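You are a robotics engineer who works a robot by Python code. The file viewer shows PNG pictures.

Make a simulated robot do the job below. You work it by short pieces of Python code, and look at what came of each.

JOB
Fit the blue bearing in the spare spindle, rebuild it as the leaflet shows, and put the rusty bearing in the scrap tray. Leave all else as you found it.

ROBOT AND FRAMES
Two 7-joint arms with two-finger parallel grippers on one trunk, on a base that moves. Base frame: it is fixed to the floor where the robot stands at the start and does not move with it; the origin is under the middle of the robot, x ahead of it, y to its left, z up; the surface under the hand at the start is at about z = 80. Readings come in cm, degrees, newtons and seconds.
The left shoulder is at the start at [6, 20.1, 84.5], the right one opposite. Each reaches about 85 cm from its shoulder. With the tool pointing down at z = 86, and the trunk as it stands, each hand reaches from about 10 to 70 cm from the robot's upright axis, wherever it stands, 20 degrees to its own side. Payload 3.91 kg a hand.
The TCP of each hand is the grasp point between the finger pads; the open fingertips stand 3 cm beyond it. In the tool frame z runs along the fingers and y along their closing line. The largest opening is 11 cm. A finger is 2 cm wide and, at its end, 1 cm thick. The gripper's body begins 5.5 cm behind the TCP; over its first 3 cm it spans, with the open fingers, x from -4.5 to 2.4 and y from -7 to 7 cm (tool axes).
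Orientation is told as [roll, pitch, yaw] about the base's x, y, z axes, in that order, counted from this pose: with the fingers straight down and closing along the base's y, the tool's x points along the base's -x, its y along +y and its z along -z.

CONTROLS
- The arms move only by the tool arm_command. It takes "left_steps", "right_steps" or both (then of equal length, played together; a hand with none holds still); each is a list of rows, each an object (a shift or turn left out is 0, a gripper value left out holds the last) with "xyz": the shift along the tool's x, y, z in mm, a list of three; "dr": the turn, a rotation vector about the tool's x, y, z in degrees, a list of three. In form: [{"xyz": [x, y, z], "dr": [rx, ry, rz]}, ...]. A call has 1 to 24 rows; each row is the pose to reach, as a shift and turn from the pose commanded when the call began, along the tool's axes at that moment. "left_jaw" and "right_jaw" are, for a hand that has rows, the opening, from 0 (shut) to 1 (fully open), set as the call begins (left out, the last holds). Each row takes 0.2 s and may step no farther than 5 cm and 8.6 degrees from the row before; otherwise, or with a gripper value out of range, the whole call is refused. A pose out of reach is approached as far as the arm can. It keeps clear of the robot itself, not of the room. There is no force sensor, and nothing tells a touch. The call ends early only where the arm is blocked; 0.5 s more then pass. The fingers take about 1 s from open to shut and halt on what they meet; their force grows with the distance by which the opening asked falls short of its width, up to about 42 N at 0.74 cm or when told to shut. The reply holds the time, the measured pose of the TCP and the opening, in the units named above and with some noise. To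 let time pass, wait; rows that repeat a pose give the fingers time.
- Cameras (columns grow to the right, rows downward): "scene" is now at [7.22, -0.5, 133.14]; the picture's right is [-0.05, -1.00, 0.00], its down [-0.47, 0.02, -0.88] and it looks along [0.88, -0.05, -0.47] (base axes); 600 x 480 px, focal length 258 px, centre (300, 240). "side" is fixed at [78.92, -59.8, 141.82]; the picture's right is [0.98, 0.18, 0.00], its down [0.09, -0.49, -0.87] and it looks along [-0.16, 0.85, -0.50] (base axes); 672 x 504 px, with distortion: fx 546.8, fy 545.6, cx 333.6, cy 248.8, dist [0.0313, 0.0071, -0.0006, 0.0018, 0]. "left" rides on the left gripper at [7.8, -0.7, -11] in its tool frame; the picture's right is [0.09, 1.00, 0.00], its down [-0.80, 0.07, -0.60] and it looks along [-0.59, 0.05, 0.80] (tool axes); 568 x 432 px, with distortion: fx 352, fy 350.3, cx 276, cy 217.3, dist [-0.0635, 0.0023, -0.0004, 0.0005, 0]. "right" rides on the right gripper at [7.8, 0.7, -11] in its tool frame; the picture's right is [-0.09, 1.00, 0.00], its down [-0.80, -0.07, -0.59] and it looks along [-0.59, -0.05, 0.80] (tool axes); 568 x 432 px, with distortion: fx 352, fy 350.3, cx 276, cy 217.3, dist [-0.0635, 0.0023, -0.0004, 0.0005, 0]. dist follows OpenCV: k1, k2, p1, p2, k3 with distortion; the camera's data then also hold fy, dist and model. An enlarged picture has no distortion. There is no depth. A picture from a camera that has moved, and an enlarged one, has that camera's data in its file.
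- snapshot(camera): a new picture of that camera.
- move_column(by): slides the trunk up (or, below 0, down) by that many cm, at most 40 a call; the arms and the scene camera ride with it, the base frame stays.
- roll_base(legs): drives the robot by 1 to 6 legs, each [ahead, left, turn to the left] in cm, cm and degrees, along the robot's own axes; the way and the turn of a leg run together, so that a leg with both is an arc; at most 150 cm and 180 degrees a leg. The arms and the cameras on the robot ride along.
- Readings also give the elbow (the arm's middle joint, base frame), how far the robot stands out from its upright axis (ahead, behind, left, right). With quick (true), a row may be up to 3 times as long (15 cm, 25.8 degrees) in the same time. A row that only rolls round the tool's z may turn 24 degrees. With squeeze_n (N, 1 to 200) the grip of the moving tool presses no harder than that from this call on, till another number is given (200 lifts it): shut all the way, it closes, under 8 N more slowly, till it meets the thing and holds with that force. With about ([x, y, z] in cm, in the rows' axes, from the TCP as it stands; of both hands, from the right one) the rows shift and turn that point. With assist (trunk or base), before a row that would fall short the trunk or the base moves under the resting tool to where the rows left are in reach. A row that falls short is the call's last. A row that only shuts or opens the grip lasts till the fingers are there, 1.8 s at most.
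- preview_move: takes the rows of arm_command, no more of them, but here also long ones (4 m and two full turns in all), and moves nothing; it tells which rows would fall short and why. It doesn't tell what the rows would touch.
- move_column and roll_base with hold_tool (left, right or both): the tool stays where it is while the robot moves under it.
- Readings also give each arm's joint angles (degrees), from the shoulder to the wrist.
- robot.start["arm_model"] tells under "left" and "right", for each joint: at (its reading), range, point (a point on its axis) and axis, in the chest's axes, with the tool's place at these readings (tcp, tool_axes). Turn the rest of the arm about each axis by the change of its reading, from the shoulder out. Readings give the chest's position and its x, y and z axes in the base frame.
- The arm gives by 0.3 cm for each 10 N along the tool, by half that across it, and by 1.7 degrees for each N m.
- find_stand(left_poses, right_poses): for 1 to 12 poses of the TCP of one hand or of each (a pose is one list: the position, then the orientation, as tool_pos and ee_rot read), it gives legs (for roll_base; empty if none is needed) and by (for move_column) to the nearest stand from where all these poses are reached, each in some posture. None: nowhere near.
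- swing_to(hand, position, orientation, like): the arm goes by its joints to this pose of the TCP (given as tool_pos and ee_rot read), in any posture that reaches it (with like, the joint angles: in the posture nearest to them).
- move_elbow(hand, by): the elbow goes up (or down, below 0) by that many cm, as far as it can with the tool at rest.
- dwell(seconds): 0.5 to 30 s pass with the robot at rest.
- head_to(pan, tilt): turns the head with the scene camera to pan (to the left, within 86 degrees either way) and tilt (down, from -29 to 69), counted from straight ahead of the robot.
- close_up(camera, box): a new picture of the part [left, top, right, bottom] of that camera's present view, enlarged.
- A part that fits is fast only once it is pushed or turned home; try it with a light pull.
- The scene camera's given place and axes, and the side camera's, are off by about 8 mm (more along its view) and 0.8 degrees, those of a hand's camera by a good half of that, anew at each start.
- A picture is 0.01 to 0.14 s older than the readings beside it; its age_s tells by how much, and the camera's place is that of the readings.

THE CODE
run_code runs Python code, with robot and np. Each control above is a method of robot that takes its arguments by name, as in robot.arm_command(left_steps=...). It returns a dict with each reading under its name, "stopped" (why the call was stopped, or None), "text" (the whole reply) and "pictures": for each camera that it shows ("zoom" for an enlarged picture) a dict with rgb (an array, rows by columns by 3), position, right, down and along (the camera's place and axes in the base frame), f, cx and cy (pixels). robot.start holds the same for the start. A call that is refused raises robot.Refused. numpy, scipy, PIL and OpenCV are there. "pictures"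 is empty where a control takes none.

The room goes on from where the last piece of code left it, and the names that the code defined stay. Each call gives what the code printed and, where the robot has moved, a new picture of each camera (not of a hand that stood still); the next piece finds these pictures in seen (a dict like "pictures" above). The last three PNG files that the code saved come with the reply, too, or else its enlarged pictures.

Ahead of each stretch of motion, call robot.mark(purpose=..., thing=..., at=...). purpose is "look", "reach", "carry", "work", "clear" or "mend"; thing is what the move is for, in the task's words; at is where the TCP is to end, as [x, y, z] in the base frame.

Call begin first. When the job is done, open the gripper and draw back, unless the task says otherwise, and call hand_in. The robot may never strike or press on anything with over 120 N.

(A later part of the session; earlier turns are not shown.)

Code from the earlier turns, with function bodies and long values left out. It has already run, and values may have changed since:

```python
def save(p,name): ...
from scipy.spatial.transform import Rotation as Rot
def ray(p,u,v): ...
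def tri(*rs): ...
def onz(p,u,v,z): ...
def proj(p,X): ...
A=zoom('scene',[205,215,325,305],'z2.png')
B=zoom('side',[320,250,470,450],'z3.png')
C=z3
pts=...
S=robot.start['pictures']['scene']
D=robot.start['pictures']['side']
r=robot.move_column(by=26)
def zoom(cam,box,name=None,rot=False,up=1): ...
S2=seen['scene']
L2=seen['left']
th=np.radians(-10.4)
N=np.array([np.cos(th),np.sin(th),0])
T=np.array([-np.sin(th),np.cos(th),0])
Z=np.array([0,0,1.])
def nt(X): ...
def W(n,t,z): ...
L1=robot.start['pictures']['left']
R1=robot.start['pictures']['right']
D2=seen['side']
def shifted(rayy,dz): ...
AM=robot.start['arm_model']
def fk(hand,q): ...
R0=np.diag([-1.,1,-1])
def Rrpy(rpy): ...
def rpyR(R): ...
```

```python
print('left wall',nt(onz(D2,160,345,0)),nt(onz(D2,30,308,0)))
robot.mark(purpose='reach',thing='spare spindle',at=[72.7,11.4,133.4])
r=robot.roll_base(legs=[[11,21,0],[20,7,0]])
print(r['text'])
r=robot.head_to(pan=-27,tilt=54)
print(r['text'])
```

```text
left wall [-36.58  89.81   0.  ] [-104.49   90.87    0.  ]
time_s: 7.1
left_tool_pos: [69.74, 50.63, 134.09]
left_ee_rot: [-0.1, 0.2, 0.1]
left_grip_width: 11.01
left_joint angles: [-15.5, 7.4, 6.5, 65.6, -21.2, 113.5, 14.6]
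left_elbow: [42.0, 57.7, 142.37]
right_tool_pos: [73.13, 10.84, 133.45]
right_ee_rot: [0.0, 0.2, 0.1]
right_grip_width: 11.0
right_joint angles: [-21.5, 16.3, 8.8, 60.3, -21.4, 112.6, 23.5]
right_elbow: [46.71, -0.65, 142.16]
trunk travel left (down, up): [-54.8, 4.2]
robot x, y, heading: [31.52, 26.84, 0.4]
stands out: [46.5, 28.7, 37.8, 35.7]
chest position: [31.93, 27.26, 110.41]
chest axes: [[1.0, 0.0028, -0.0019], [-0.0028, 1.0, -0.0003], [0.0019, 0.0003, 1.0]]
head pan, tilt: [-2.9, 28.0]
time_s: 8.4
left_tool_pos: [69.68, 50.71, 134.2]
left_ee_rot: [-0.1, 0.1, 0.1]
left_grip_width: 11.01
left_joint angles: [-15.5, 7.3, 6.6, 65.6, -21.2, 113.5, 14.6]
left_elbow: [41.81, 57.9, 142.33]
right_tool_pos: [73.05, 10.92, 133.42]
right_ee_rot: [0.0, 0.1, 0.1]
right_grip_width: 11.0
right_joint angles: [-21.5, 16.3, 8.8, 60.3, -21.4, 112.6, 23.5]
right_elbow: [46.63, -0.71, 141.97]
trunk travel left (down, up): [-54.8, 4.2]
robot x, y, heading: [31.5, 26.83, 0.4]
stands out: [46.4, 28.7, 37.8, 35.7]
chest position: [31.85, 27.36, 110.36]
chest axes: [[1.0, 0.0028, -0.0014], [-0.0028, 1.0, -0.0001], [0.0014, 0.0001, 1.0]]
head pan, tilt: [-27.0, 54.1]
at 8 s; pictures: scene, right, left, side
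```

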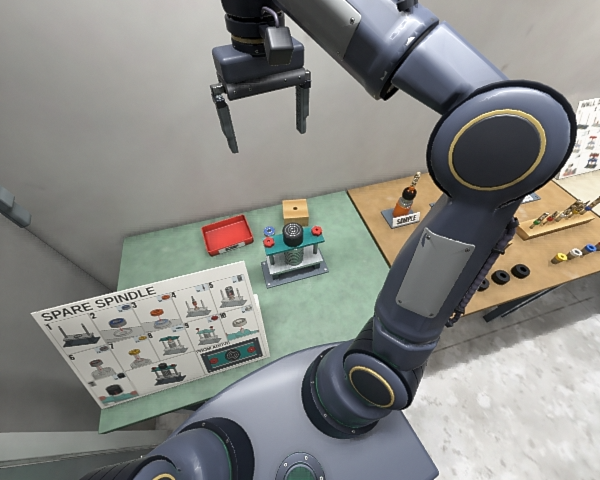

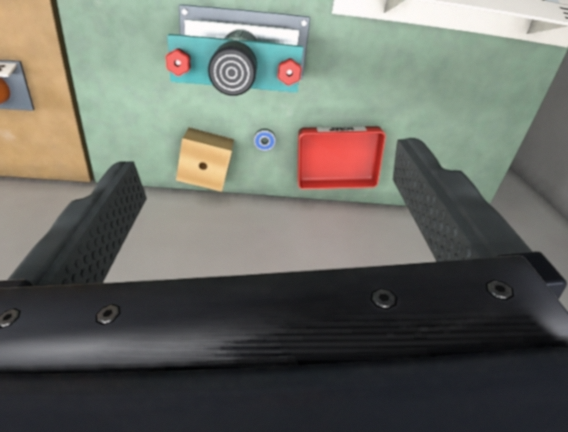

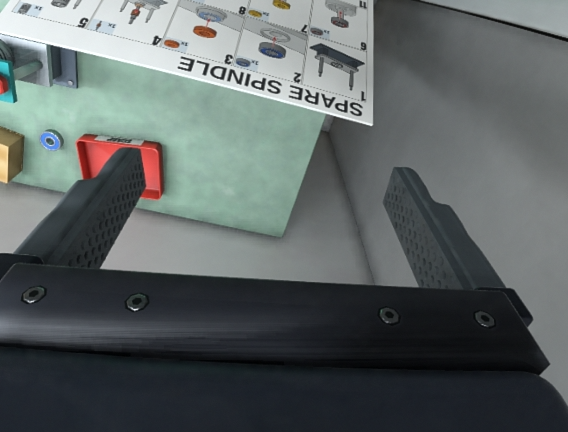

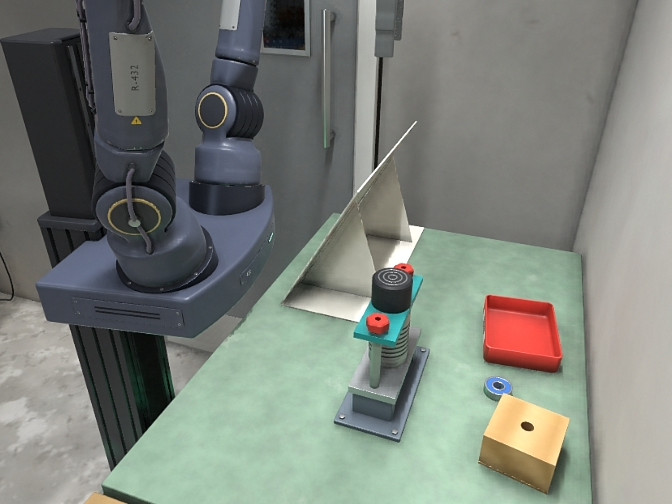

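```python
rr=robot.close_up(camera='right',box=[160,0,320,122]);print(rr.keys());print(rr['text'])
rr=robot.snapshot(camera='right');print(rr.keys());print(rr['text'])
np.set_printoptions(precision=3,suppress=True)
for i in range(3):
    rr=robot.snapshot(camera='right');print({k:v for k,v in rr['pictures']['right'].items() if k!='rgb'})
H1=zoom('right',[160,0,320,122],'z1.png',up=1.5)
S3=zoom('scene',[250,190,350,290],'z2.png',up=1.5)
H2=zoom('right',[165,105,295,204],'z3.png',up=1.5)
```

```text
dict_keys(['stopped', 'text', '3.35 times; it has an f, cx and cy of its own', 'pictures'])
3.35 times; it has an f, cx and cy of its own
dict_keys(['stopped', 'text', 'taken', 'pictures'])
taken
{'position': array([ 65.23,  11.41, 144.54]), 'right': array([ 0.086,  0.996, -0.001]), 'down': array([ 0.803, -0.069,  0.593]), 'along': array([ 0.59 , -0.052, -0.805]), 'f': 352.0, 'cx': 276.0, 'cy': 217.3, 'fy': 350.3, 'dist': array([-0.064,  0.002, -0.   ,  0.001,  0.   ]), 'model': 'radial', 'age_s': 0.128}
{'position': array([ 65.23,  11.41, 144.54]), 'right': array([ 0.086,  0.996, -0.001]), 'down': array([ 0.803, -0.069,  0.593]), 'along': array([ 0.59 , -0.052, -0.805]), 'f': 352.0, 'cx': 276.0, 'cy': 217.3, 'fy': 350.3, 'dist': array([-0.064,  0.002, -0.   ,  0.001,  0.   ]), 'model': 'radial', 'age_s': 0.128}
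{'position': array([ 65.23,  11.41, 144.54]), 'right': array([ 0.086,  0.996, -0.001]), 'down': array([ 0.803, -0.069,  0.593]), 'along': array([ 0.59 , -0.052, -0.805]), 'f': 352.0, 'cx': 276.0, 'cy': 217.3, 'fy': 350.3, 'dist': array([-0.064,  0.002, -0.   ,  0.001,  0.   ]), 'model': 'radial', 'age_s': 0.128}
at 8 s; pictures: z1.png, z2.png, z3.png
```

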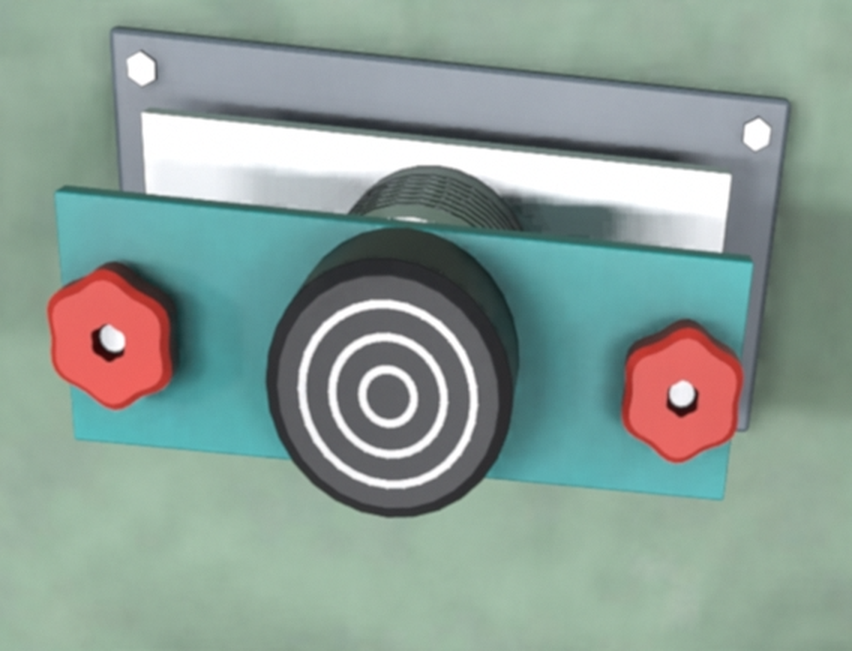

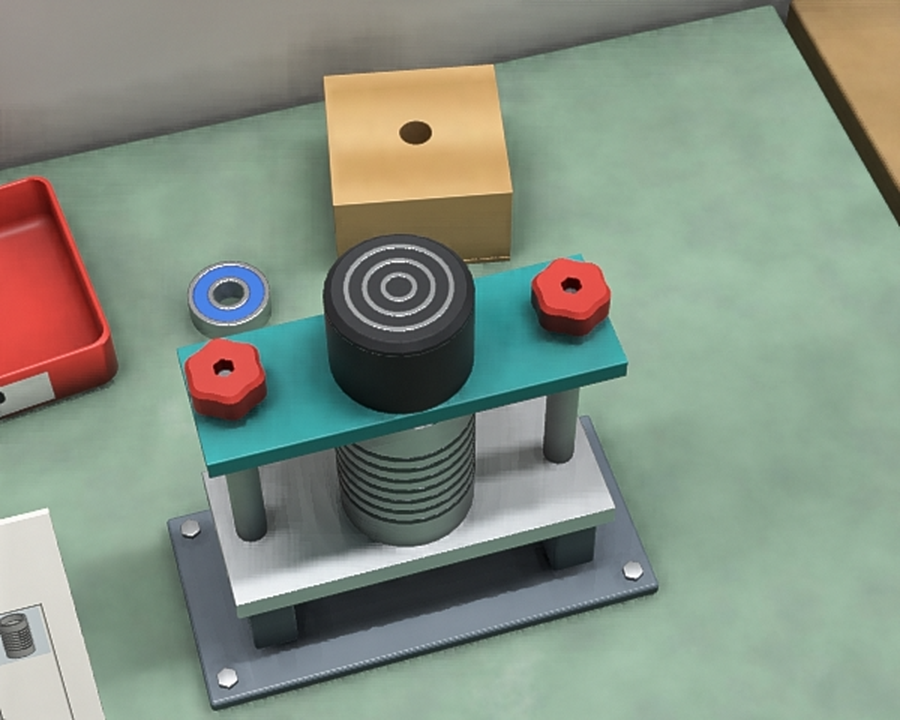

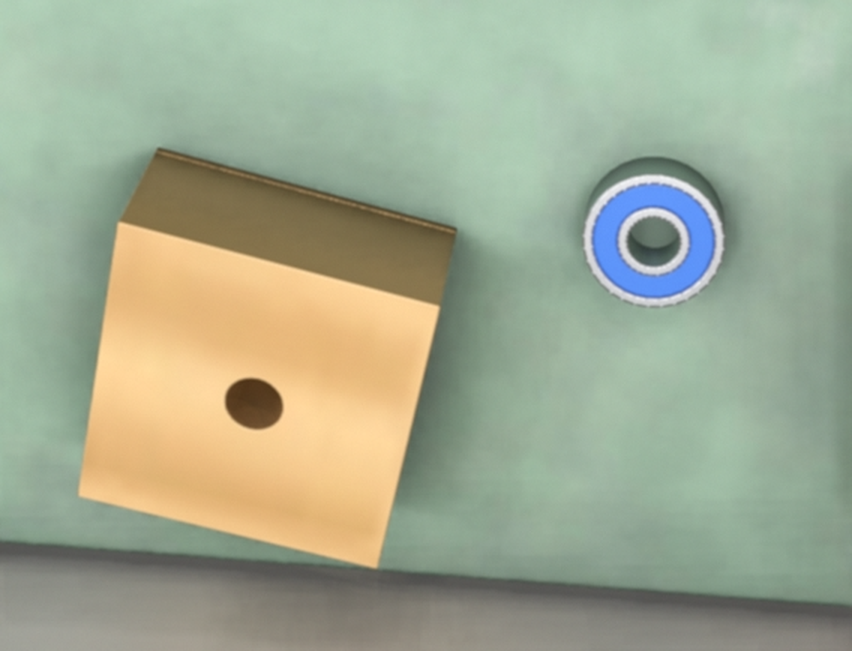

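```python
F1=zoom('right',[80,145,175,217],'z1.png',up=1.5)
F2=zoom('right',[365,125,460,197],'z2.png',up=1.5)
B2=zoom('side',[335,255,447,345],'z3.png',up=1.5)
def toolpose(r,h='right'):
    return np.array(r[h+'_tool_pos']),Rrpy(r[h+'_ee_rot'])
p0,Rt0=toolpose(r)
for F,s in [(F1,-1),(F2,1)]:
    for X in [(1,5.5,3),(-1,5.5,3),(1,6.5,3),(1,5.5,0),(-1,5.5,0)]:
        X=np.array(X)*[1,s,1];print(X,proj(F,p0+Rt0@X)*1.5)
```

```text
[ 1.  -5.5  3. ] [691.955 169.267]
[-1.  -5.5  3. ] [795.744 489.441]
[ 1.  -6.5  3. ] [504.415 184.329]
[ 1.  -5.5  0. ] [503.979 487.856]
[-1.  -5.5  0. ] [640.424 835.358]
[1.  5.5 3. ] [351.604 170.395]
[-1.   5.5  3. ] [302.917 516.396]
[1.  6.5 3. ] [556.362 153.951]
[1.  5.5 0. ] [564.145 472.447]
[-1.   5.5  0. ] [488.91  852.813]
at 8 s; pictures: z1.png, z2.png, z3.png
```

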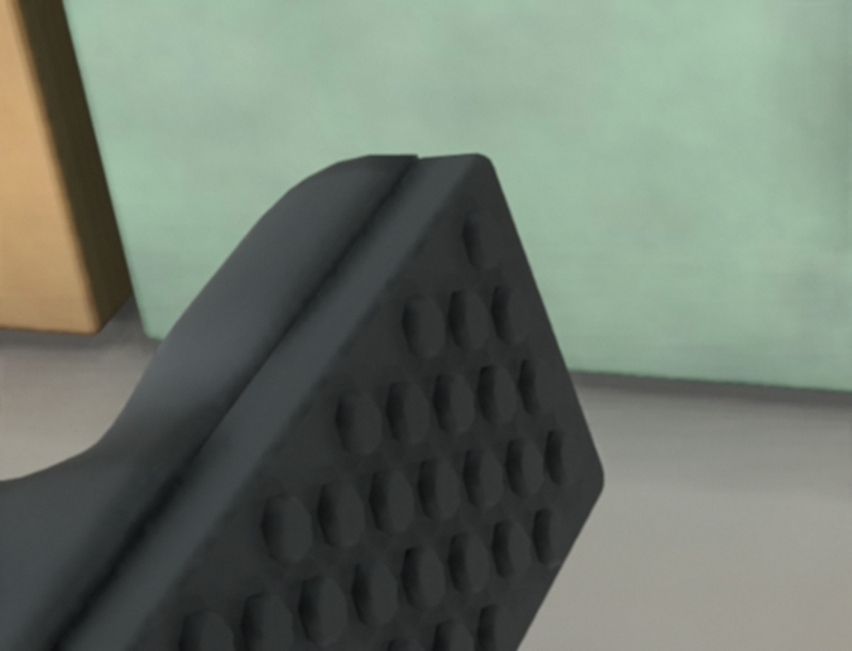

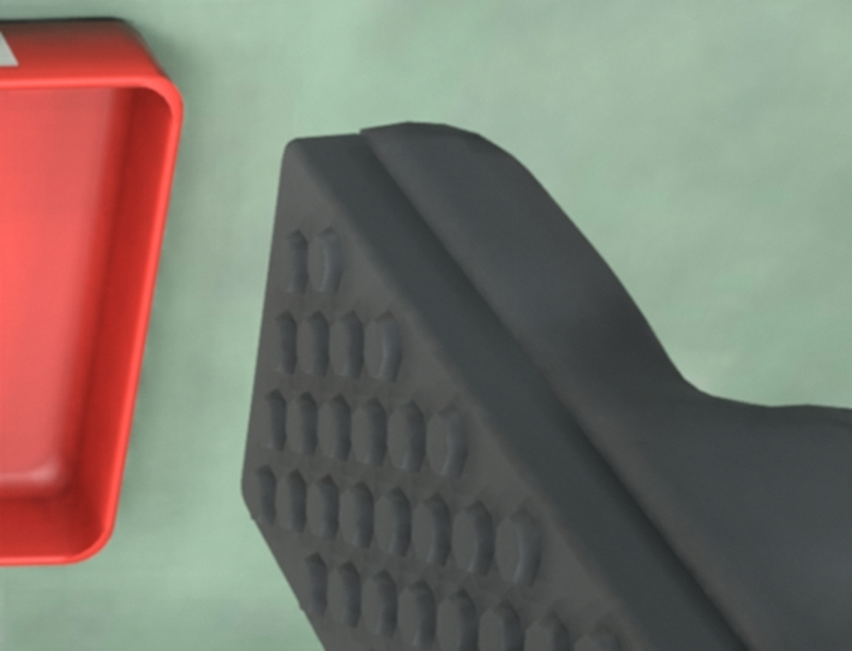

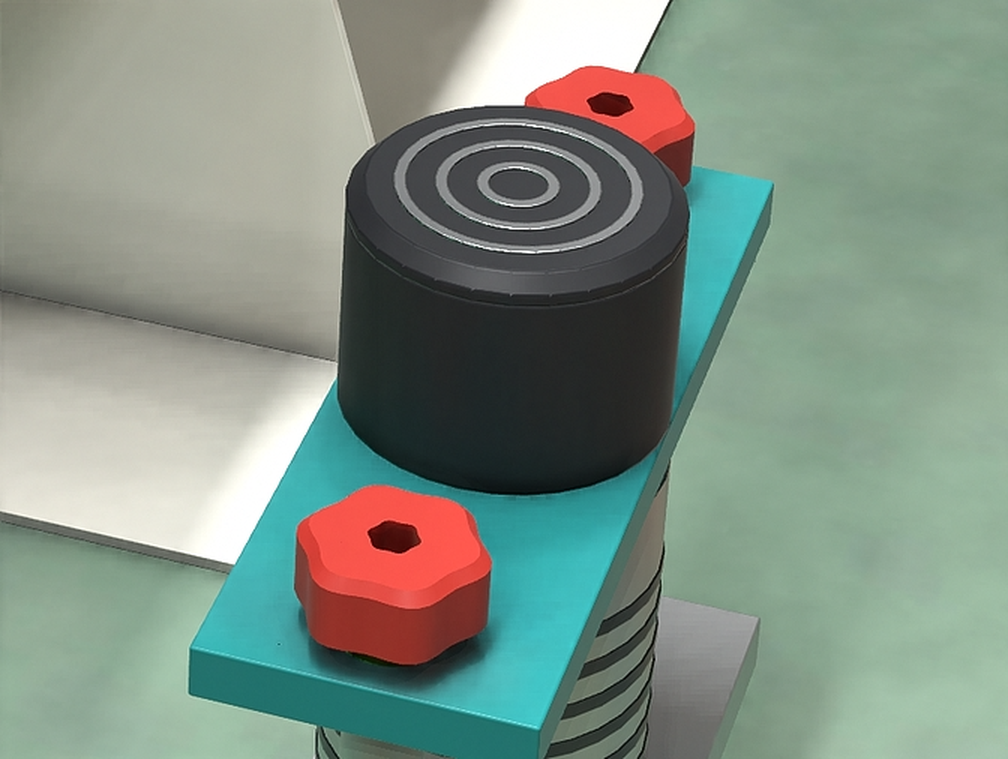

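```python
from scipy.optimize import least_squares
def camd(p): return {k:(np.array(v,float) if k in('position','right','down','along') else v) for k,v in p.items() if k!='rgb'}
def corr(p,e):
    q=dict(p);M=np.stack([p['right'],p['down'],p['along']],1)
    U,_,Vt=np.linalg.svd(M);M=U@Vt
    q['position']=p['position']+M@e[:3]
    M2=M@Rot.from_rotvec(np.radians(e[3:6])).as_matrix()
    q['right'],q['down'],q['along']=M2[:,0],M2[:,1],M2[:,2]
    return q
OBS=[]  # (camname, picid, camdict, ptname, uv, sigma_px)
def add(cam,pid,p,d,scale=1.0,sig=1.0):
    for k,uv in d.items(): OBS.append((cam,pid,camd(p),k,(np.array(uv,float)+0.5)/scale-0.5,sig))
add('scene','A',A,{k:v[0] for k,v in pts.items() if k!='baseFR'})
add('scene','A',A,{'hole':(470,157),'blkFR':(508,195),'blkBR':(539,140),'boltFL':(171,389),'tealFL':(167,174),'greyFL':(181,320)})
add('side','D',B,{k:v[1] for k,v in pts.items() if k not in('baseFR','captop','nutR','nutL','tealFR','tealBR')})
add('side','D',B,{'boltBL':(407,253),'greyBL':(404,198),'blue':(596,341)})
add('side','D',C,{'hole':(342,337),'blkFR':(242,357),'blkBR':(406,424),'blkFL':(289,261),'blkBL':(438,318)})
add('side','D',B2,{'captop':(518,185),'nutR':(393,536),'nutL':(610,104),'tealFR':(190,648),'tealBR':(540,729),'tealBL':(774,181)},1.5,1.5)
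add('right','H1',H1,{'captop':(388,396),'nutR':(109,343),'nutL':(682,398),'boltFR':(141,69),'boltFL':(756,134),'tealFR':(56,193),'tealFL':(752,264),'tealBL':(723,499),'tealBR':(74,438),'greyFR':(142,113),'greyFL':(731,175)},1.5)
add('right','H1',H2,{'hole':(254,403),'blkFR':(119,222),'blkFL':(439,306),'blkBL':(377,568),'blkBR':(79,495),'blue':(654,241)},1.5)
add('scene','S3',S3,{'captop':(398,286),'nutR':(571,284),'nutL':(224,367),'boltFR':(632,570),'boltFL':(227,677),'boltBL':(190,527),'tealFR':(627,362),'tealFL':(209,466),'tealBL':(177,349),'tealBR':(582,254),'greyFR':(615,507),'greyFL':(237,605),'hole':(415,132),'blkFL':(333,206),'blkFR':(512,192),'blkBR':(493,65),'blkBL':(324,76),'blue':(228,292)},1.5)
FING=[(camd(F1),(1,-5.5,3),np.array([488,152])/1.5),(camd(F1),(-1,-5.5,3),np.array([606,485])/1.5),(camd(F2),(1,5.5,3),np.array([285,139])/1.5),(camd(F2),(-1,5.5,3),np.array([240,497])/1.5)]
FPOSE=(p0,Rt0)
CE={}
def BA(verbose=True):
    global CE,PT,PE
    cams=['scene','side','right'];names=sorted({o[3] for o in OBS});pids=sorted({o[1] for o in OBS if o[0]!='side'})
    P0=[tri(*[ray(o[2],*o[4]) for o in OBS if o[3]==n])[0] for n in names]
    x0=np.concatenate([np.zeros(18+6*len(pids)+1),np.ravel(P0)])
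    k0=18+6*len(pids)+1
    def res(x):
        out=[]
        E={c:x[6*i:6*i+6] for i,c in enumerate(cams)}
        Pe={c:x[18+6*i:24+6*i] for i,c in enumerate(pids)}
        P=dict(zip(names,x[k0:].reshape(-1,3)))
        cache={}
        for c,pid,p,n,uv,s in OBS:
            key=(pid,p['f'],p['cx'],p['cy'])
            if key not in cache: cache[key]=corr(p,E[c]+(Pe[pid] if pid in Pe else 0))
            out+=list((proj(cache[key],P[n])-uv)/s)
        for p,X,uv in FING:
            X=np.array(X,float);X[1]+=np.sign(X[1])*x[k0-1]
            out+=list((proj(corr(p,E['right']),FPOSE[0]+FPOSE[1]@X)-uv)/5)
        out.append((x[k0-1]-0.03)/0.06)
        for c in cams:
            k=0.6 if c=='right' else 1
            out+=list(E[c]/(k*np.array([.6,.6,1.2,.6,.6,.6])))
        for c in pids: out+=list(Pe[c]/np.array([.04,.04,.04,.07,.07,.07]))
        return np.array(out)
    s=least_squares(res,x0,loss='soft_l1',f_scale=2)
    x=s.x;CE={c:x[6*i:6*i+6] for i,c in enumerate(cams)};PT=dict(zip(names,x[k0:].reshape(-1,3)))
    PE={c:x[18+6*i:24+6*i] for i,c in enumerate(pids)}
    cov=np.linalg.inv(s.jac.T@s.jac);sd=np.sqrt(np.diag(cov))
    if verbose:
        print('cost',s.cost,'n',len(s.fun),'finger',x[k0-1])
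        for i,c in enumerate(cams):print(c,CE[c],sd[6*i:6*i+6])
        for c in pids:print(c,PE[c])
        for i,n in enumerate(names):print(n,PT[n],nt(PT[n]),sd[k0+3*i:k0+3*i+3])
        f=s.fun[:2*len(OBS)].reshape(-1,2)
        for o,e in zip(OBS,f):
            if np.abs(e).max()>2:print('  big',o[1],o[3],e)
        print('fing',s.fun[2*len(OBS):2*len(OBS)+2*len(FING)])
BA()
```

```text
code13:54: RuntimeWarning: invalid value encountered in sqrt
  cov=np.linalg.inv(s.jac.T@s.jac);sd=np.sqrt(np.diag(cov))
cost 25.840710645326773 n 181 finger 0.08021802715562251
scene [-0.175 -0.053 -0.613  0.28  -0.1   -0.231] [0.223 0.239 0.358 0.247 0.223 0.174]
side [ 0.037 -0.111 -0.277  0.2    0.221 -0.076] [0.28  0.383 0.435 0.278 0.214 0.226]
right [0.612 0.079 0.768 0.34  0.218 0.012] [0.074 0.068 0.154 0.23  0.233 0.152]
A [-0.011  0.012  0.005 -0.017 -0.046 -0.024]
H1 [ 0.001 -0.    -0.001  0.014  0.004 -0.009]
S3 [ 0.01  -0.012 -0.005  0.021  0.044  0.021]
blkBL [101.077  -1.552  85.177] [99.696 16.72  85.177] [0.263 0.211 0.426]
blkBR [97.835 -9.879 85.238] [98.011  7.944 85.238] [0.252 0.223 0.419]
blkFL [92.76   1.693 85.087] [90.931 18.41  85.087] [0.224 0.197 0.409]
blkFR [89.488 -6.68  85.138] [89.223  9.584 85.138] [0.217 0.205 0.398]
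blue [93.063  7.645 81.124] [90.154 24.319 81.124] [0.237 0.212 0.45 ]
boltBL [81.262 14.501 80.668] [77.31  28.932 80.668] [0.209 0.214 0.445]
boltBR [77.929 -4.197 80.68 ] [77.406  9.94  80.68 ] [0.208 0.2   0.403]
boltFL [73.378 15.94  80.607] [69.295 28.924 80.607] [0.201 0.207 0.403]
boltFR [70.022 -2.804 80.727] [69.378  9.882 80.727] [0.208 0.192 0.39 ]
captop [ 75.687   5.931 100.213] [ 73.373  19.496 100.213] [0.136 0.129 0.276]
greyBL [ 78.963 -61.177 142.971] [ 88.709 -45.917 142.971] [nan nan nan]
greyBR [77.657 -3.048 85.762] [76.932 11.021 85.762] [0.192 0.185 0.369]
greyFL [73.748 14.84  85.712] [69.858 27.909 85.712] [0.182 0.187 0.369]
greyFR [70.761 -1.912 85.794] [69.944 10.894 85.794] [0.19  0.18  0.355]
hole [95.277 -4.121 85.184] [94.456 13.146 85.184] [0.237 0.207 0.414]
nutL [76.904 12.816 97.8  ] [73.328 26.488 97.8  ] [0.143 0.145 0.302]
nutR [74.443 -0.98  97.819] [73.397 12.475 97.819] [0.147 0.144 0.282]
tealBL [80.004 13.79  95.849] [76.2   28.006 95.849] [0.154 0.156 0.324]
tealBR [77.01  -2.991 95.893] [76.285 10.96  95.893] [0.156 0.156 0.298]
tealFL [74.357 14.764 95.803] [70.47  27.944 95.803] [0.147 0.154 0.311]
tealFR [71.372 -1.971 95.914] [70.556 10.945 95.914] [0.155 0.151 0.29 ]
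  big A tealFR [-2.104  2.31 ]
  big A greyFR [-3.774 -0.41 ]
fing [-0.141 -0.549  0.447  0.157 -0.004 -0.284 -0.158  0.784]
at 8 s; pictures: none, as the robot has not moved
```

```python
OBS=[o for o in OBS if o[3]!='greyBL']
YAW=79.6
def Ry(yaw): return Rrpy([0,0,yaw])
CMD=[np.array([73.09,10.88,133.43]),Rrpy([0,0.15,0.1])]
LOG=[]
def plan(wps,acc=1.4,start=None):
    """wps: list of (pos, R or yaw, vmax cm/row, blend cm)"""
    st=start or CMD
    P=[np.array(st[0],float)]+[np.array(w[0],float) for w in wps]
    Rs=[st[1]]+[(Ry(w[1]) if np.isscalar(w[1]) else w[1]) for w in wps]
    rv=[Rot.from_matrix(R@Rs[0].T).as_rotvec(degrees=True) for R in Rs]
    Q=[np.concatenate([p,v*0.55]) for p,v in zip(P,rv)]
    V=[w[2] for w in wps];Bl=[0]+[w[3] if len(w)>3 else 0 for w in wps];Bl[-1]=0
    L=[np.linalg.norm(Q[i+1]-Q[i]) for i in range(len(V))]
    pts=[Q[0]];vs=[V[0]]
    cur=Q[0]
    for i in range(len(V)):
        if L[i]<1e-6: continue
        d=(Q[i+1]-Q[i])/L[i]
        b=0
        if i+1<len(V) and L[i+1]>1e-6: b=min(Bl[i+1],np.linalg.norm(Q[i+1]-cur),L[i+1]*(0.5 if Bl[i+2]>0 else 0.95))
        e=Q[i+1]-d*b
        n=max(1,int(np.linalg.norm(e-cur)/0.05))
        for k in range(1,n+1): pts.append(cur+(e-cur)*k/n);vs.append(V[i])
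        cur=e
        if b>0:
            d2=(Q[i+2]-Q[i+1])/L[i+1];f=Q[i+1]+d2*b;n=max(2,int(2*b/0.05))
            for k in range(1,n+1):
                s=k/n;pts.append((1-s)**2*e+2*s*(1-s)*Q[i+1]+s*s*f);vs.append(min(V[i]*(1-s)+V[i+1]*s,max(1.2,1.0*b)))
            cur=f
    pts=np.array(pts);vs=np.array(vs,float)
    ds=np.linalg.norm(np.diff(pts,axis=0),axis=1)
    v=vs.copy();v[0]=min(v[0],.3);v[-1]=min(v[-1],.2)
    for i in range(1,len(v)): v[i]=min(v[i],np.sqrt(v[i-1]**2+2*acc*ds[i-1]))
    for i in range(len(v)-2,-1,-1): v[i]=min(v[i],np.sqrt(v[i+1]**2+2*acc*ds[i]))
    t=np.concatenate([[0],np.cumsum(ds/((v[1:]+v[:-1])/2)+1e-9)])
    n=max(1,int(np.ceil(t[-1])))
    out=[]
    for k in range(1,n+1):
        q=np.array([np.interp(t[-1]*k/n,t,pts[:,j]) for j in range(6)])
        out.append((q[:3],Rot.from_rotvec(q[3:]/0.55,degrees=True).as_matrix()@Rs[0]))
    return out
def rows_of(poses,st=None):
    p0,R0_=st or CMD
    return [{'xyz':[float(x) for x in (R0_.T@(p-p0))*10],'dr':[float(x) for x in Rot.from_matrix(R0_.T@R).as_rotvec(degrees=True)]} for p,R in poses]
LAST=None
def report(r,tag=''):
    global LAST
    LAST=r
    p,R=toolpose(r)
    e=p-CMD[0];er=Rot.from_matrix(R@CMD[1].T).as_rotvec(degrees=True)
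    LOG.append((tag,CMD[0].copy(),CMD[1].copy(),p,R,r['right_grip_width'],r['right_joint angles'],r['chest position']))
    print(f"{tag} t={r['time_s']} stop={r['stopped']} cmd_nt={nt(CMD[0]).round(2)} err_nt={nt(e).round(2)} erot={nt(er).round(2)} yaw={r['right_ee_rot'][2]} w={r['right_grip_width']} q={r['right_joint angles']} chest={r['chest position']}")
def play(poses,jaw=None,sq=None,tag=''):
    r=None
    while poses:
        n=len(poses) if len(poses)<=24 else (int(np.ceil(len(poses)/2)) if len(poses)<=48 else 24)
        ch,poses=poses[:n],poses[n:]
        kw={'right_steps':rows_of(ch)}
        if jaw is not None: kw['right_jaw']=float(np.clip(jaw/11,0,1))
        if sq is not None: kw['squeeze_n']=sq
        r=robot.arm_command(**kw)
        CMD[0],CMD[1]=ch[-1][0].copy(),ch[-1][1].copy()
        report(r,tag+f'[{len(ch)}]')
        if r['stopped']:
            print(r['text']);raise RuntimeError('stopped')
        jaw=None;sq=None
    return r
def go(wps,jaw=None,sq=None,tag='',acc=1.4):
    ps=plan(wps,acc)
    return play(ps,jaw,sq,tag)
def grip(w,sq=None,tag='grip'):
    return play([(CMD[0].copy(),CMD[1].copy())],w,sq,tag)
def hz(box,name=None,up=1.5,rot=False): return zoom('right',box,name,rot=rot,up=up)
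SPOT={'cap':(61,-5),'fan':(72.5,-6.5),'nutR':(72.5,-1.5),'nutL':(72.5,3),'plate':(83.5,-1),'yellow':(61,2),'red':(61,7.5),'orange':(61,13),'housing':(60.5,22.5)}
seq=[(W(73.4,19.5,108),Ry(YAW))]+[(W(*s,83.5),Ry(YAW)) for s in SPOT.values()]+[(W(94.5,13.1,112),Ry(YAW)),(W(94.5,13.1,96),Ry(YAW)),(W(90.2,24.3,83.3),Ry(YAW)),(W(90.5,36.5,85),Ry(YAW)),(W(73.4,19.5,116),Ry(YAW))]
pv=robot.preview_move(right_steps=rows_of(seq));print(pv['text'])
print('sample top',nt(tri(ray(S2,402,290),ray(seen['scene'],417,173))[0]),'base',nt(onz(S2,376,322,80)),nt(onz(S2,380,343,80)))
print(len(plan([(W(73.37,19.5,106),YAW,4.5)])))
```

```text
every row is in reach
sample top [ 84.649 -25.939  99.49 ] base [ 87.717 -19.887  80.   ] [ 77.242 -20.036  80.   ]
15
at 8 s; pictures: scene, side
```

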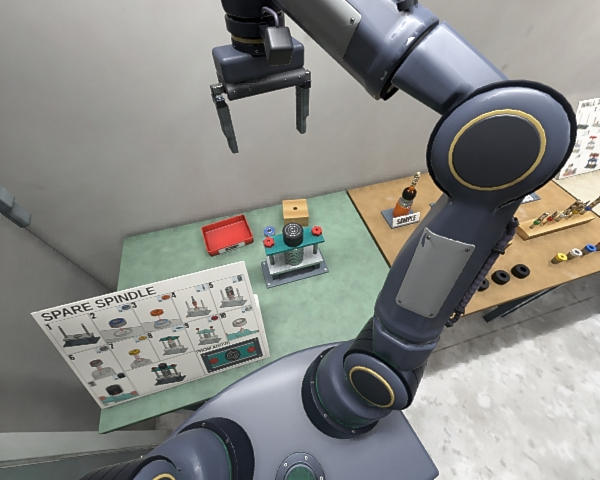

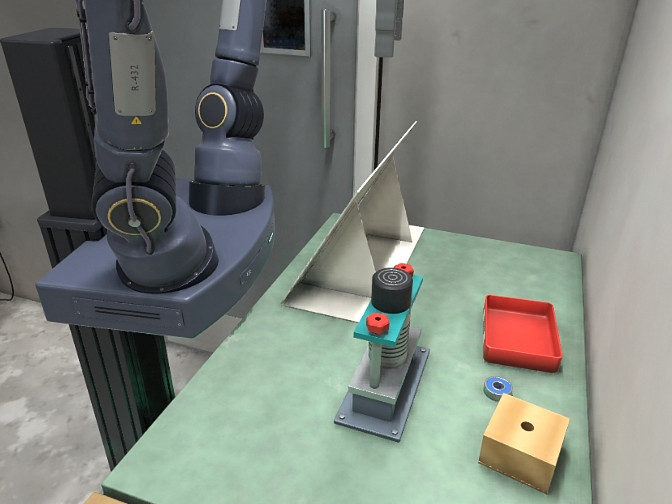

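```python
robot.mark(purpose='reach',thing='black cap',at=list(W(73.37,19.5,100.2)))
r=go([(W(73.37,19.5,105.5),YAW,4.5)],jaw=7.6,tag='over cap')
```

```text
over cap[15] t=12.4 stop=None cmd_nt=[ 73.37  19.5  105.5 ] err_nt=[-0.07  0.    0.13] erot=[-0.  -0.  -0.2] yaw=79.4 w=7.61 q=[1.4, 20.2, 9.9, 102.1, -26.2, 63.5, -58.3] chest=[31.86, 27.35, 110.36]
at 12 s; pictures: scene, right, side
```

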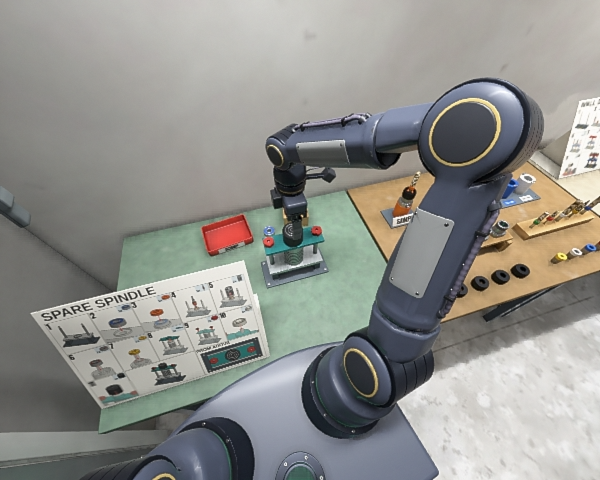

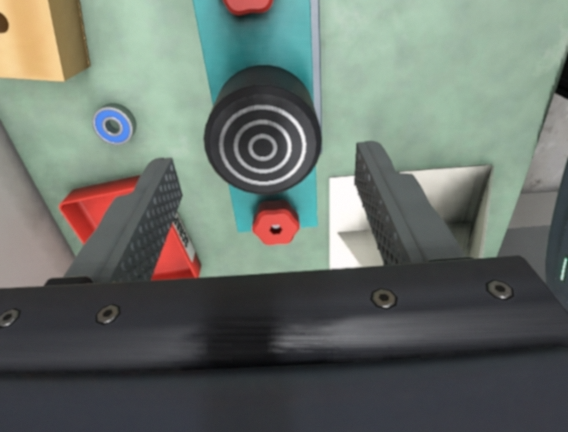

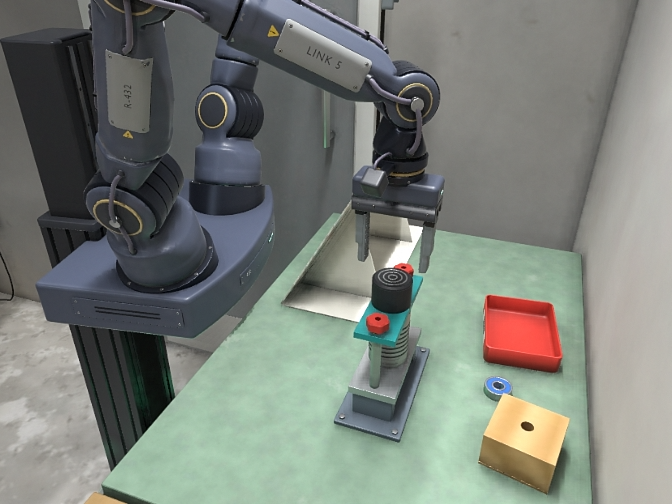

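```python
H3=hz([160,95,360,255],'z1.png')
H4=hz([0,0,180,160],'z2.png')
B3=zoom('side',[335,215,455,305],'z3.png',up=1.5)
def cp(p,cam): return corr(camd(p),CE[cam])
for k in ['captop','nutL','tealBL','tealFL']: print(k,proj(cp(H3,'right'),PT[k])*1.5)
for k in ['blue','blkFL','hole']: print(k,proj(cp(H4,'right'),PT[k])*1.5)
p,R=toolpose(LAST)
for X in [(1,3.88,3),(1,-3.88,3)]: print(proj(cp(B3,'side'),p+R@np.array(X))*1.5)
```

```text
captop [424.801 214.381]
nutL [482.279 544.768]
tealBL [333.736 555.497]
tealFL [647.428 528.812]
blue [535.77  520.875]
blkFL [341.21  339.789]
hole [55.672 88.918]
[247.849 383.745]
[704.499 472.665]
at 12 s; pictures: z1.png, z2.png, z3.png
```

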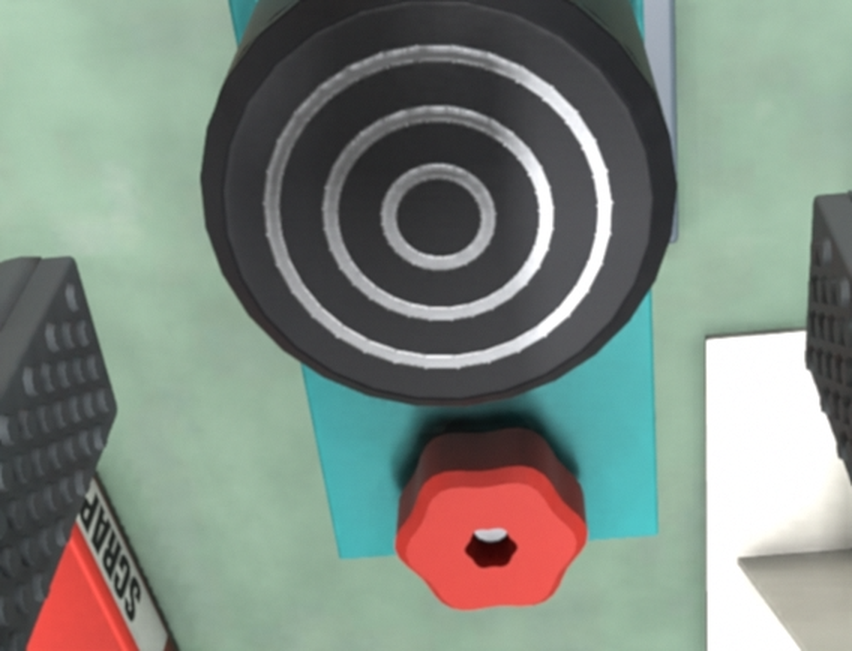

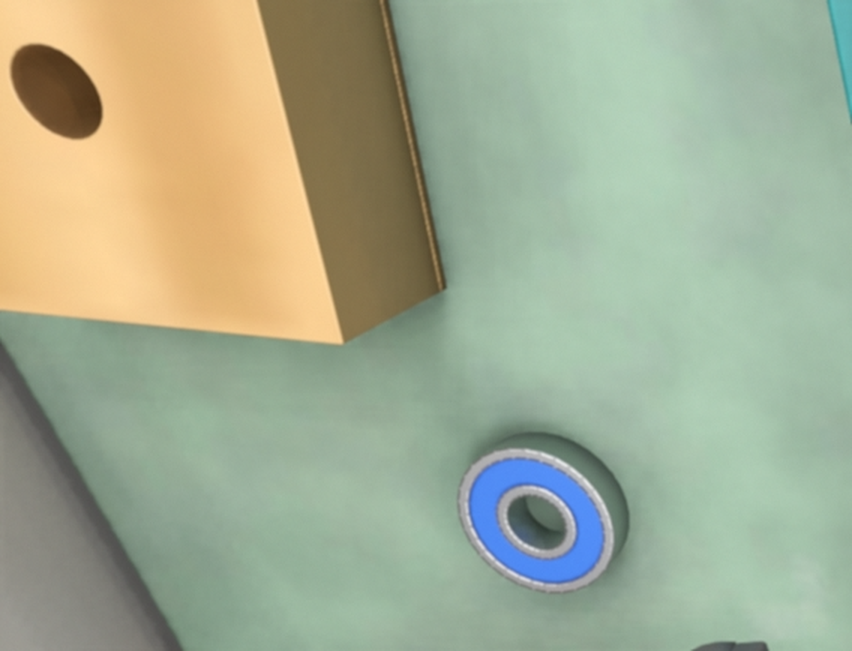

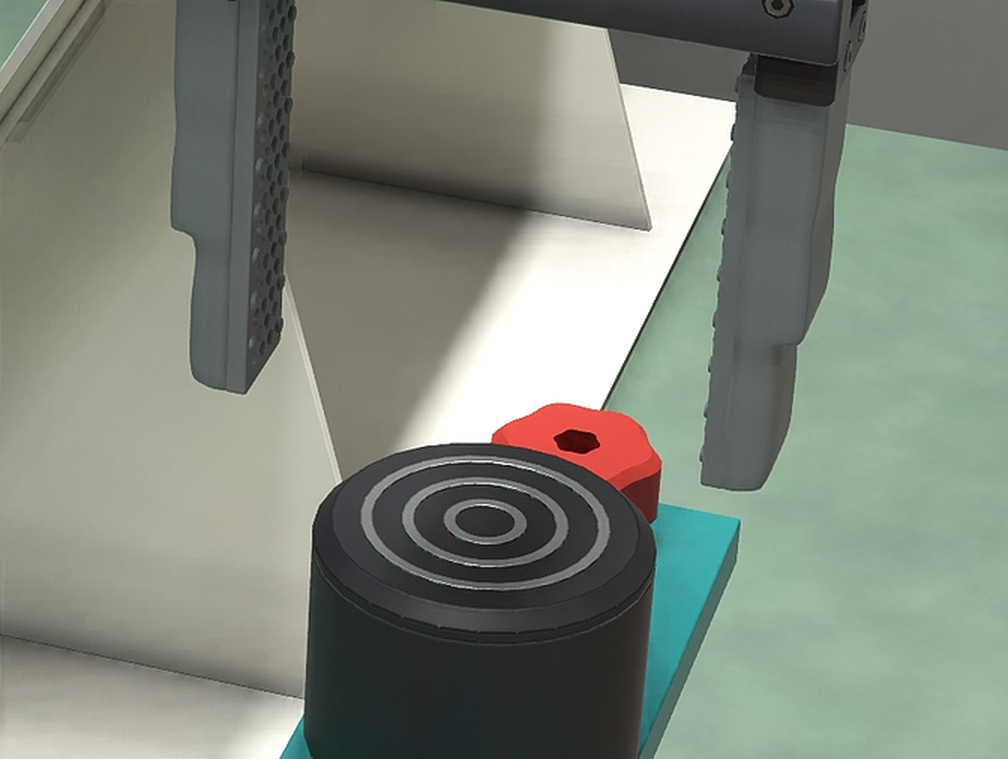

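```python
add('right','H3',H3,{'captop':(439,217),'nutL':(491,548),'tealBL':(340,558),'tealFL':(658,533)},1.5,1.2)
add('right','H3',H4,{'blue':(537,522),'blkFL':(343,344),'hole':(57,92)},1.5,1.2)
TIES=[]  # (cam, camdict, pid, toolpose, X_tool(with half-gap), uv, sig)
tp=toolpose(LAST)
TIES+=[('side',camd(B3),'H3',tp,(1,3.805,3),np.array([245,394])/1.5,2),('side',camd(B3),'H3',tp,(1,-3.805,3),np.array([701,485])/1.5,2)]
FING+=[(camd(H3),(1,-3.805,3),np.array([73,256])/1.5,tp),(camd(H3),(-1,-3.805,3),np.array([118,412])/1.5,tp),(camd(H3),(1,3.805,3),np.array([814,195])/1.5,tp)]
FING=[f if len(f)==4 else f+(FPOSE,) for f in FING]
def BA(verbose=True,show=None):
    global CE,PT,PE
    cams=['scene','side','right'];names=sorted({o[3] for o in OBS});pids=sorted({o[1] for o in OBS if o[0]!='side'}|{t[2] for t in TIES})
    P0=[tri(*[ray(o[2],*o[4]) for o in OBS if o[3]==n])[0] for n in names]
    x0=np.concatenate([CE['scene'],CE['side'],CE['right'],np.zeros(6*len(pids)+2),np.ravel(P0)])
    k0=18+6*len(pids)+2
    def res(x):
        out=[]
        E={c:x[6*i:6*i+6] for i,c in enumerate(cams)}
        Pe={c:x[18+6*i:24+6*i] for i,c in enumerate(pids)}
        P=dict(zip(names,x[k0:].reshape(-1,3)))
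        cache={}
        for c,pid,p,n,uv,s in OBS:
            key=(pid,p['f'],p['cx'],p['cy'])
            if key not in cache: cache[key]=corr(p,E[c]+(Pe[pid] if pid in Pe else 0))
            out+=list((proj(cache[key],P[n])-uv)/s)
        for p,X,uv,tp in FING:
            X=np.array(X,float);X[1]+=np.sign(X[1])*x[k0-1];X[2]+=x[k0-2]
            out+=list((proj(corr(p,E['right']),tp[0]+tp[1]@X)-uv)/(p['f']/500))
        for c,p,pid,tp,X,uv,s in TIES:
            X=np.array(X,float);X[1]+=np.sign(X[1])*x[k0-1];X[2]+=x[k0-2]
            out+=list((proj(corr(p,E[c]),tp[0]+tp[1]@X)-uv)/s)
        out.append((x[k0-1]-0.03)/0.06);out.append(x[k0-2]/0.05)
        for c in cams:
            k=0.6 if c=='right' else 1
            out+=list(E[c]/(k*np.array([.6,.6,1.2,.6,.6,.6])))
        for c in pids: out+=list(Pe[c]/np.array([.04,.04,.04,.07,.07,.07]))
        return np.array(out)
    s=least_squares(res,x0,loss='soft_l1',f_scale=2)
    x=s.x;CE={c:x[6*i:6*i+6] for i,c in enumerate(cams)};PT=dict(zip(names,x[k0:].reshape(-1,3)))
    PE={c:x[18+6*i:24+6*i] for i,c in enumerate(pids)}
    cov=np.linalg.inv(s.jac.T@s.jac);sd=np.sqrt(np.abs(np.diag(cov)))
    if verbose:
        print('cost',s.cost,'n',len(s.fun),'finger',x[k0-2:k0])
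        for i,c in enumerate(cams):print(c,CE[c],sd[6*i:6*i+6])
        for c in pids:print(c,PE[c])
        for i,n in enumerate(names):
            if show is None or n in show: print(n,nt(PT[n]),sd[k0+3*i:k0+3*i+3])
        f=s.fun[:2*len(OBS)].reshape(-1,2)
        for o,e in zip(OBS,f):
            if np.abs(e).max()>2:print('  big',o[1],o[3],e)
        print('fing',s.fun[2*len(OBS):2*len(OBS)+2*len(FING)+2*len(TIES)])
BA()
```

```text
cost 67.66168864563858 n 210 finger [0.002 0.058]
scene [ 0.037 -0.143 -0.618  0.344 -0.254 -0.159] [0.187 0.184 0.229 0.151 0.149 0.148]
side [-0.02  -0.268 -0.277  0.203  0.275 -0.191] [0.248 0.308 0.314 0.228 0.189 0.132]
right [0.429 0.069 0.6   0.2   0.401 0.076] [0.05  0.042 0.112 0.11  0.138 0.107]
A [-0.011  0.008  0.007 -0.002 -0.039 -0.015]
H1 [-0.     0.006  0.001  0.005 -0.006 -0.017]
H3 [-0.031  0.019  0.007 -0.018 -0.03  -0.006]
S3 [ 0.011 -0.009 -0.008  0.007  0.035  0.013]
blkBL [99.709 16.761 85.443] [0.111 0.109 0.153]
blkBR [98.027  7.999 85.485] [0.106 0.112 0.148]
blkFL [90.952 18.45  85.351] [0.086 0.091 0.14 ]
blkFR [89.248  9.629 85.378] [0.083 0.098 0.136]
blue [90.189 24.34  81.377] [0.091 0.099 0.159]
boltBL [77.357 28.938 80.924] [0.091 0.111 0.162]
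boltBR [77.453  9.978 80.909] [0.081 0.103 0.138]
boltFL [69.343 28.934 80.864] [0.074 0.094 0.155]
boltFR [69.442  9.92  80.94 ] [0.064 0.089 0.128]
captop [ 73.373  19.459 100.439] [0.036 0.06  0.082]
greyBR [76.969 11.045 85.992] [0.075 0.098 0.124]
greyFL [69.893 27.905 85.97 ] [0.068 0.086 0.137]
greyFR [69.994 10.919 86.011] [0.058 0.085 0.114]
hole [94.472 13.192 85.434] [0.093 0.097 0.137]
nutL [73.339 26.456 98.041] [0.043 0.069 0.088]
nutR [73.413 12.467 98.04 ] [0.044 0.07  0.085]
tealBL [76.219 27.975 96.088] [0.05  0.075 0.098]
tealBR [76.301 10.963 96.116] [0.049 0.076 0.091]
tealFL [70.452 27.907 96.103] [0.049 0.072 0.094]
tealFR [70.581 10.945 96.128] [0.047 0.074 0.09 ]
  big A tealFR [-2.344  2.326]
  big A greyFR [-3.969 -0.415]
fing [ 6.879 -0.639  6.906 -0.349  1.634  0.009  1.298  0.53  -3.99  -0.608
 -3.521  0.491 -5.48   0.107  0.921  0.052  0.416 -0.374]
at 12 s; pictures: none, as the robot has not moved
```

```python
def intool(p,tp):
    M=np.stack([p['right'],p['down'],p['along']],1)
    return tp[1].T@(p['position']-tp[0]),tp[1].T@M
for p,t_ in [(F1,FPOSE),(H3,tp),(robot.start['pictures']['right'],toolpose(robot.start)),(seen['right'],tp)]:
    a,b=intool(p,t_);print(a,b.T.ravel().round(4))
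print(H3['f'],H3['cx'],H3['cy'],F1['f'],F1['cx'],F1['cy'],F2['f'],F2['cx'],F2['cy'])
G1=hz([130,140,225,212],'z1.png');G2=hz([320,125,415,197],'z2.png')
for G,s in [(G1,-1),(G2,1)]:
    for X in [(1,3.863,3),(-1,3.863,3)]:
        X=np.array(X)*[1,s,1];print(X,proj(cp(G,'right'),tp[0]+tp[1]@X)*1.5)
```

```text
[  7.839   0.504 -11.106] [-0.088  0.996  0.001 -0.801 -0.07  -0.594 -0.592 -0.053  0.804]
[  7.74    0.749 -10.96 ] [-0.087  0.996  0.001 -0.802 -0.07  -0.593 -0.591 -0.052  0.805]
[  7.909   0.7   -10.836] [-0.089  0.996  0.    -0.8   -0.071 -0.596 -0.593 -0.053  0.803]
[  7.74    0.749 -10.96 ] [-0.087  0.996  0.001 -0.802 -0.07  -0.593 -0.591 -0.052  0.805]
937.6 327.9 332.0 2015.4 1149.7 430.4 2026.4 -514.3 548.6
[ 1.    -3.863  3.   ] [355.661 159.432]
[-1.    -3.863  3.   ] [457.342 508.649]
[1.    3.863 3.   ] [287.733 162.385]
[-1.     3.863  3.   ] [270.032 530.034]
at 12 s; pictures: z1.png, z2.png
```

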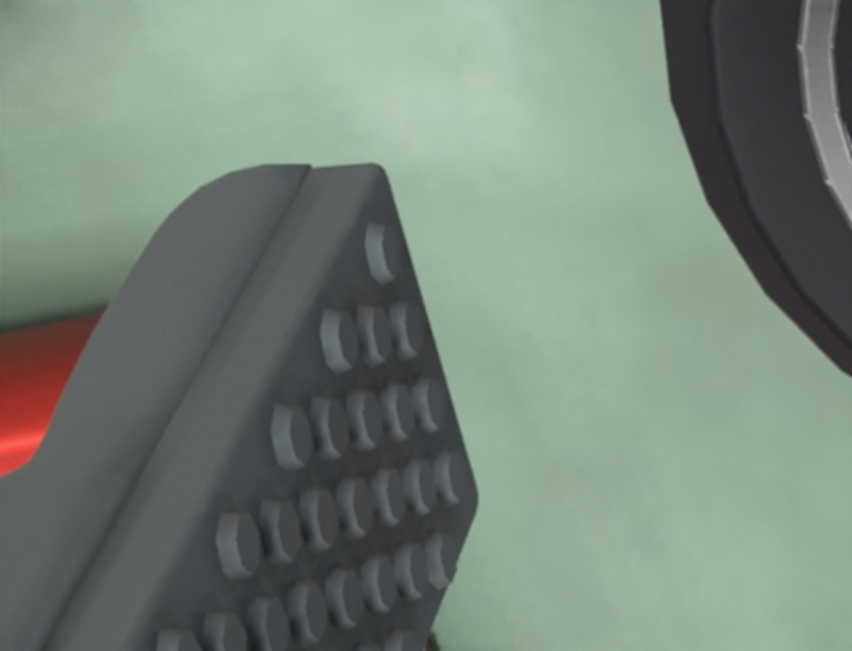

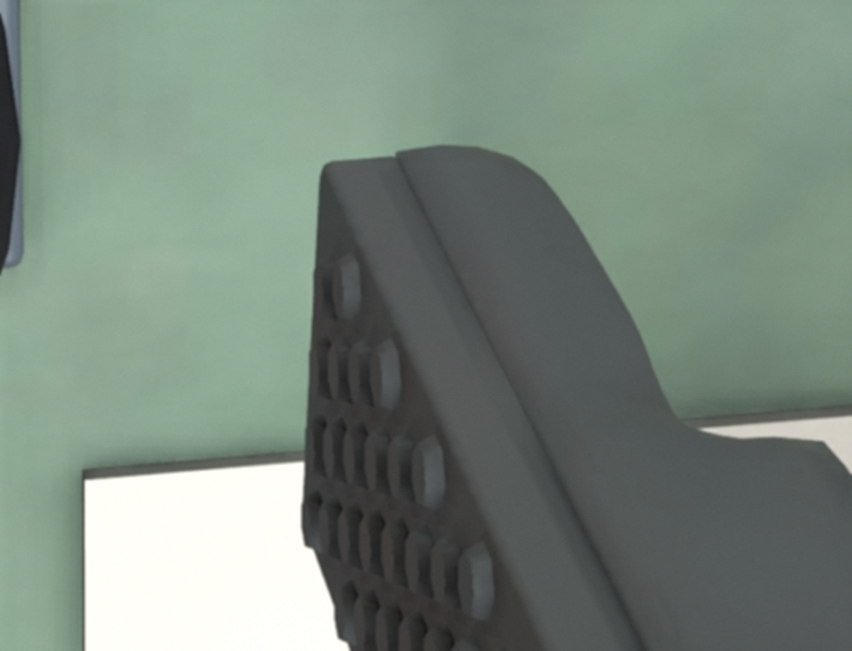

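```python
a5=np.radians(5);b5=np.radians(36.42)
CR=np.array([-np.sin(a5),np.cos(a5),0]);CA=np.array([-np.sin(b5)*np.cos(a5),-np.sin(b5)*np.sin(a5),np.cos(b5)]);CD=np.cross(CA,CR)
CM=np.stack([CR,CD,CA],1);CP=np.array([7.8,0.7,-11.])
print(CM.T)
def tool_from_cam(p):
    M=np.stack([p['right'],p['down'],p['along']],1);U,_,Vt=np.linalg.svd(M);M=U@Vt
    R=M@CM.T;return p['position']-R@CP,R
def avgpose(ps,ws):
    ws=np.array(ws,float)/np.sum(ws)
    return sum(w*p[0] for w,p in zip(ws,ps)),Rot.from_matrix([p[1] for p in ps]).mean(ws).as_matrix()
def fkpose(r):
    p,R,_=fk('right',r['right_joint angles']);return CH0+CHR@p,CHR@R
CH0=np.array([31.87,27.33,110.38]);CHR=Rot.from_rotvec([0.0002,0.0015,-0.0028*-1*-1]).as_matrix()
CHR=np.array([[1.0,0.0028,-0.0015],[-0.0028,1.0,-0.0002],[0.0015,0.0002,1.0]]).T
def attach(p,tp):
    q=camd(p);M=tp[1]@CM;q['position']=tp[0]+tp[1]@CP;q['right'],q['down'],q['along']=M[:,0],M[:,1],M[:,2];return q
IDT=(np.zeros(3),np.eye(3))
print('H1',FPOSE[0],tool_from_cam(H1)[0],fkpose({'right_joint angles':[-21.5,16.3,8.8,60.3,-21.4,112.6,23.5]})[0])
print('H3',tp[0],tool_from_cam(H3)[0],fkpose(LAST)[0],CMD[0], rpyR(tp[1]),rpyR(tool_from_cam(H3)[1]),rpyR(fkpose(LAST)[1]))
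TP1=avgpose([FPOSE,tool_from_cam(H1),(np.array([73.13,10.84,133.45]),Rrpy([0,.2,.1]))],[1,1,1])
TP3=avgpose([tp,tool_from_cam(H3)],[1,1])
OBS=[(o[0],o[1],attach(o[2],{'H1':TP1,'H3':TP3}[o[1]]) if o[0]=='right' else o[2])+o[3:] for o in OBS]
FING=[(attach(F1,IDT),(1,-5.5,3),np.array([488,152])/1.5,IDT),(attach(F1,IDT),(-1,-5.5,3),np.array([606,485])/1.5,IDT),(attach(F2,IDT),(1,5.5,3),np.array([285,139])/1.5,IDT),(attach(F2,IDT),(-1,5.5,3),np.array([240,497])/1.5,IDT),
(attach(G1,IDT),(1,-3.8,3),np.array([382,162])/1.5,IDT),(attach(G1,IDT),(-1,-3.8,3),np.array([480,500])/1.5,IDT),(attach(G2,IDT),(1,3.8,3),np.array([321,162])/1.5,IDT)]
TIES=[t[:3]+(TP3,)+t[4:] for t in TIES]
BA()
```

```text
[[-0.087  0.996  0.   ]
 [-0.802 -0.07  -0.594]
 [-0.591 -0.052  0.805]]
H1 [ 73.05  10.92 133.42] [ 73.014  10.708 133.529] [ 73.053  10.89  133.541]
H3 [ 75.62   5.95 105.63] [ 75.585   6.013 105.587] [ 75.533   6.145 105.662] [ 75.685   5.935 105.5  ] [ 0.   0.  79.4] [-0.032  0.025 79.425] [ 0.02   0.025 79.433]
cost 28.428955635707496 n 210 finger [0.002 0.084]
scene [-0.023 -0.145 -0.431  0.389 -0.206 -0.165] [0.184 0.182 0.22  0.149 0.147 0.147]
side [-0.022 -0.265 -0.123  0.199  0.309 -0.225] [0.242 0.307 0.3   0.228 0.185 0.13 ]
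right [0.374 0.089 0.65  0.175 0.28  0.048] [0.04  0.042 0.096 0.107 0.134 0.106]
A [-0.011  0.01   0.009 -0.006 -0.039 -0.019]
H1 [-0.009  0.003 -0.006 -0.004 -0.015 -0.016]
H3 [0.014 0.004 0.006 0.01  0.025 0.013]
S3 [ 0.011 -0.01  -0.009  0.011  0.036  0.017]
blkBL [99.683 16.726 85.537] [0.106 0.102 0.15 ]
blkBR [98.006  7.986 85.582] [0.102 0.104 0.146]
blkFL [90.953 18.416 85.442] [0.081 0.085 0.137]
blkFR [89.252  9.615 85.467] [0.079 0.091 0.134]
blue [90.193 24.285 81.483] [0.086 0.094 0.157]
boltBL [77.4   28.878 81.015] [0.088 0.109 0.16 ]
boltBR [77.493  9.97  80.998] [0.079 0.099 0.137]
boltFL [69.405 28.875 80.946] [0.072 0.093 0.154]
boltFR [69.499  9.909 81.027] [0.062 0.085 0.127]
captop [ 73.421  19.443 100.465] [0.034 0.055 0.08 ]
greyBR [77.007 11.036 86.066] [0.073 0.093 0.122]
greyFL [69.954 27.855 86.035] [0.066 0.084 0.136]
greyFR [70.05  10.909 86.08 ] [0.057 0.08  0.113]
hole [94.462 13.172 85.526] [0.089 0.089 0.135]
nutL [73.39  26.421 98.074] [0.041 0.066 0.086]
nutR [73.458 12.465 98.075] [0.043 0.064 0.084]
tealBL [76.263 27.932 96.131] [0.047 0.072 0.096]
tealBR [76.338 10.961 96.159] [0.047 0.069 0.09 ]
tealFL [70.516 27.871 96.135] [0.047 0.07  0.092]
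tealFR [70.633 10.944 96.166] [0.045 0.068 0.089]
  big A tealFR [-2.321  2.376]
  big A greyFR [-3.877 -0.447]
fing [-0.166 -0.649  0.554  0.126 -0.041 -0.302 -0.322  0.83  -0.144 -0.593
  0.212  1.119 -0.053 -0.363 -0.563 -0.041  0.166 -0.187]
at 12 s; pictures: none, as the robot has not moved
```

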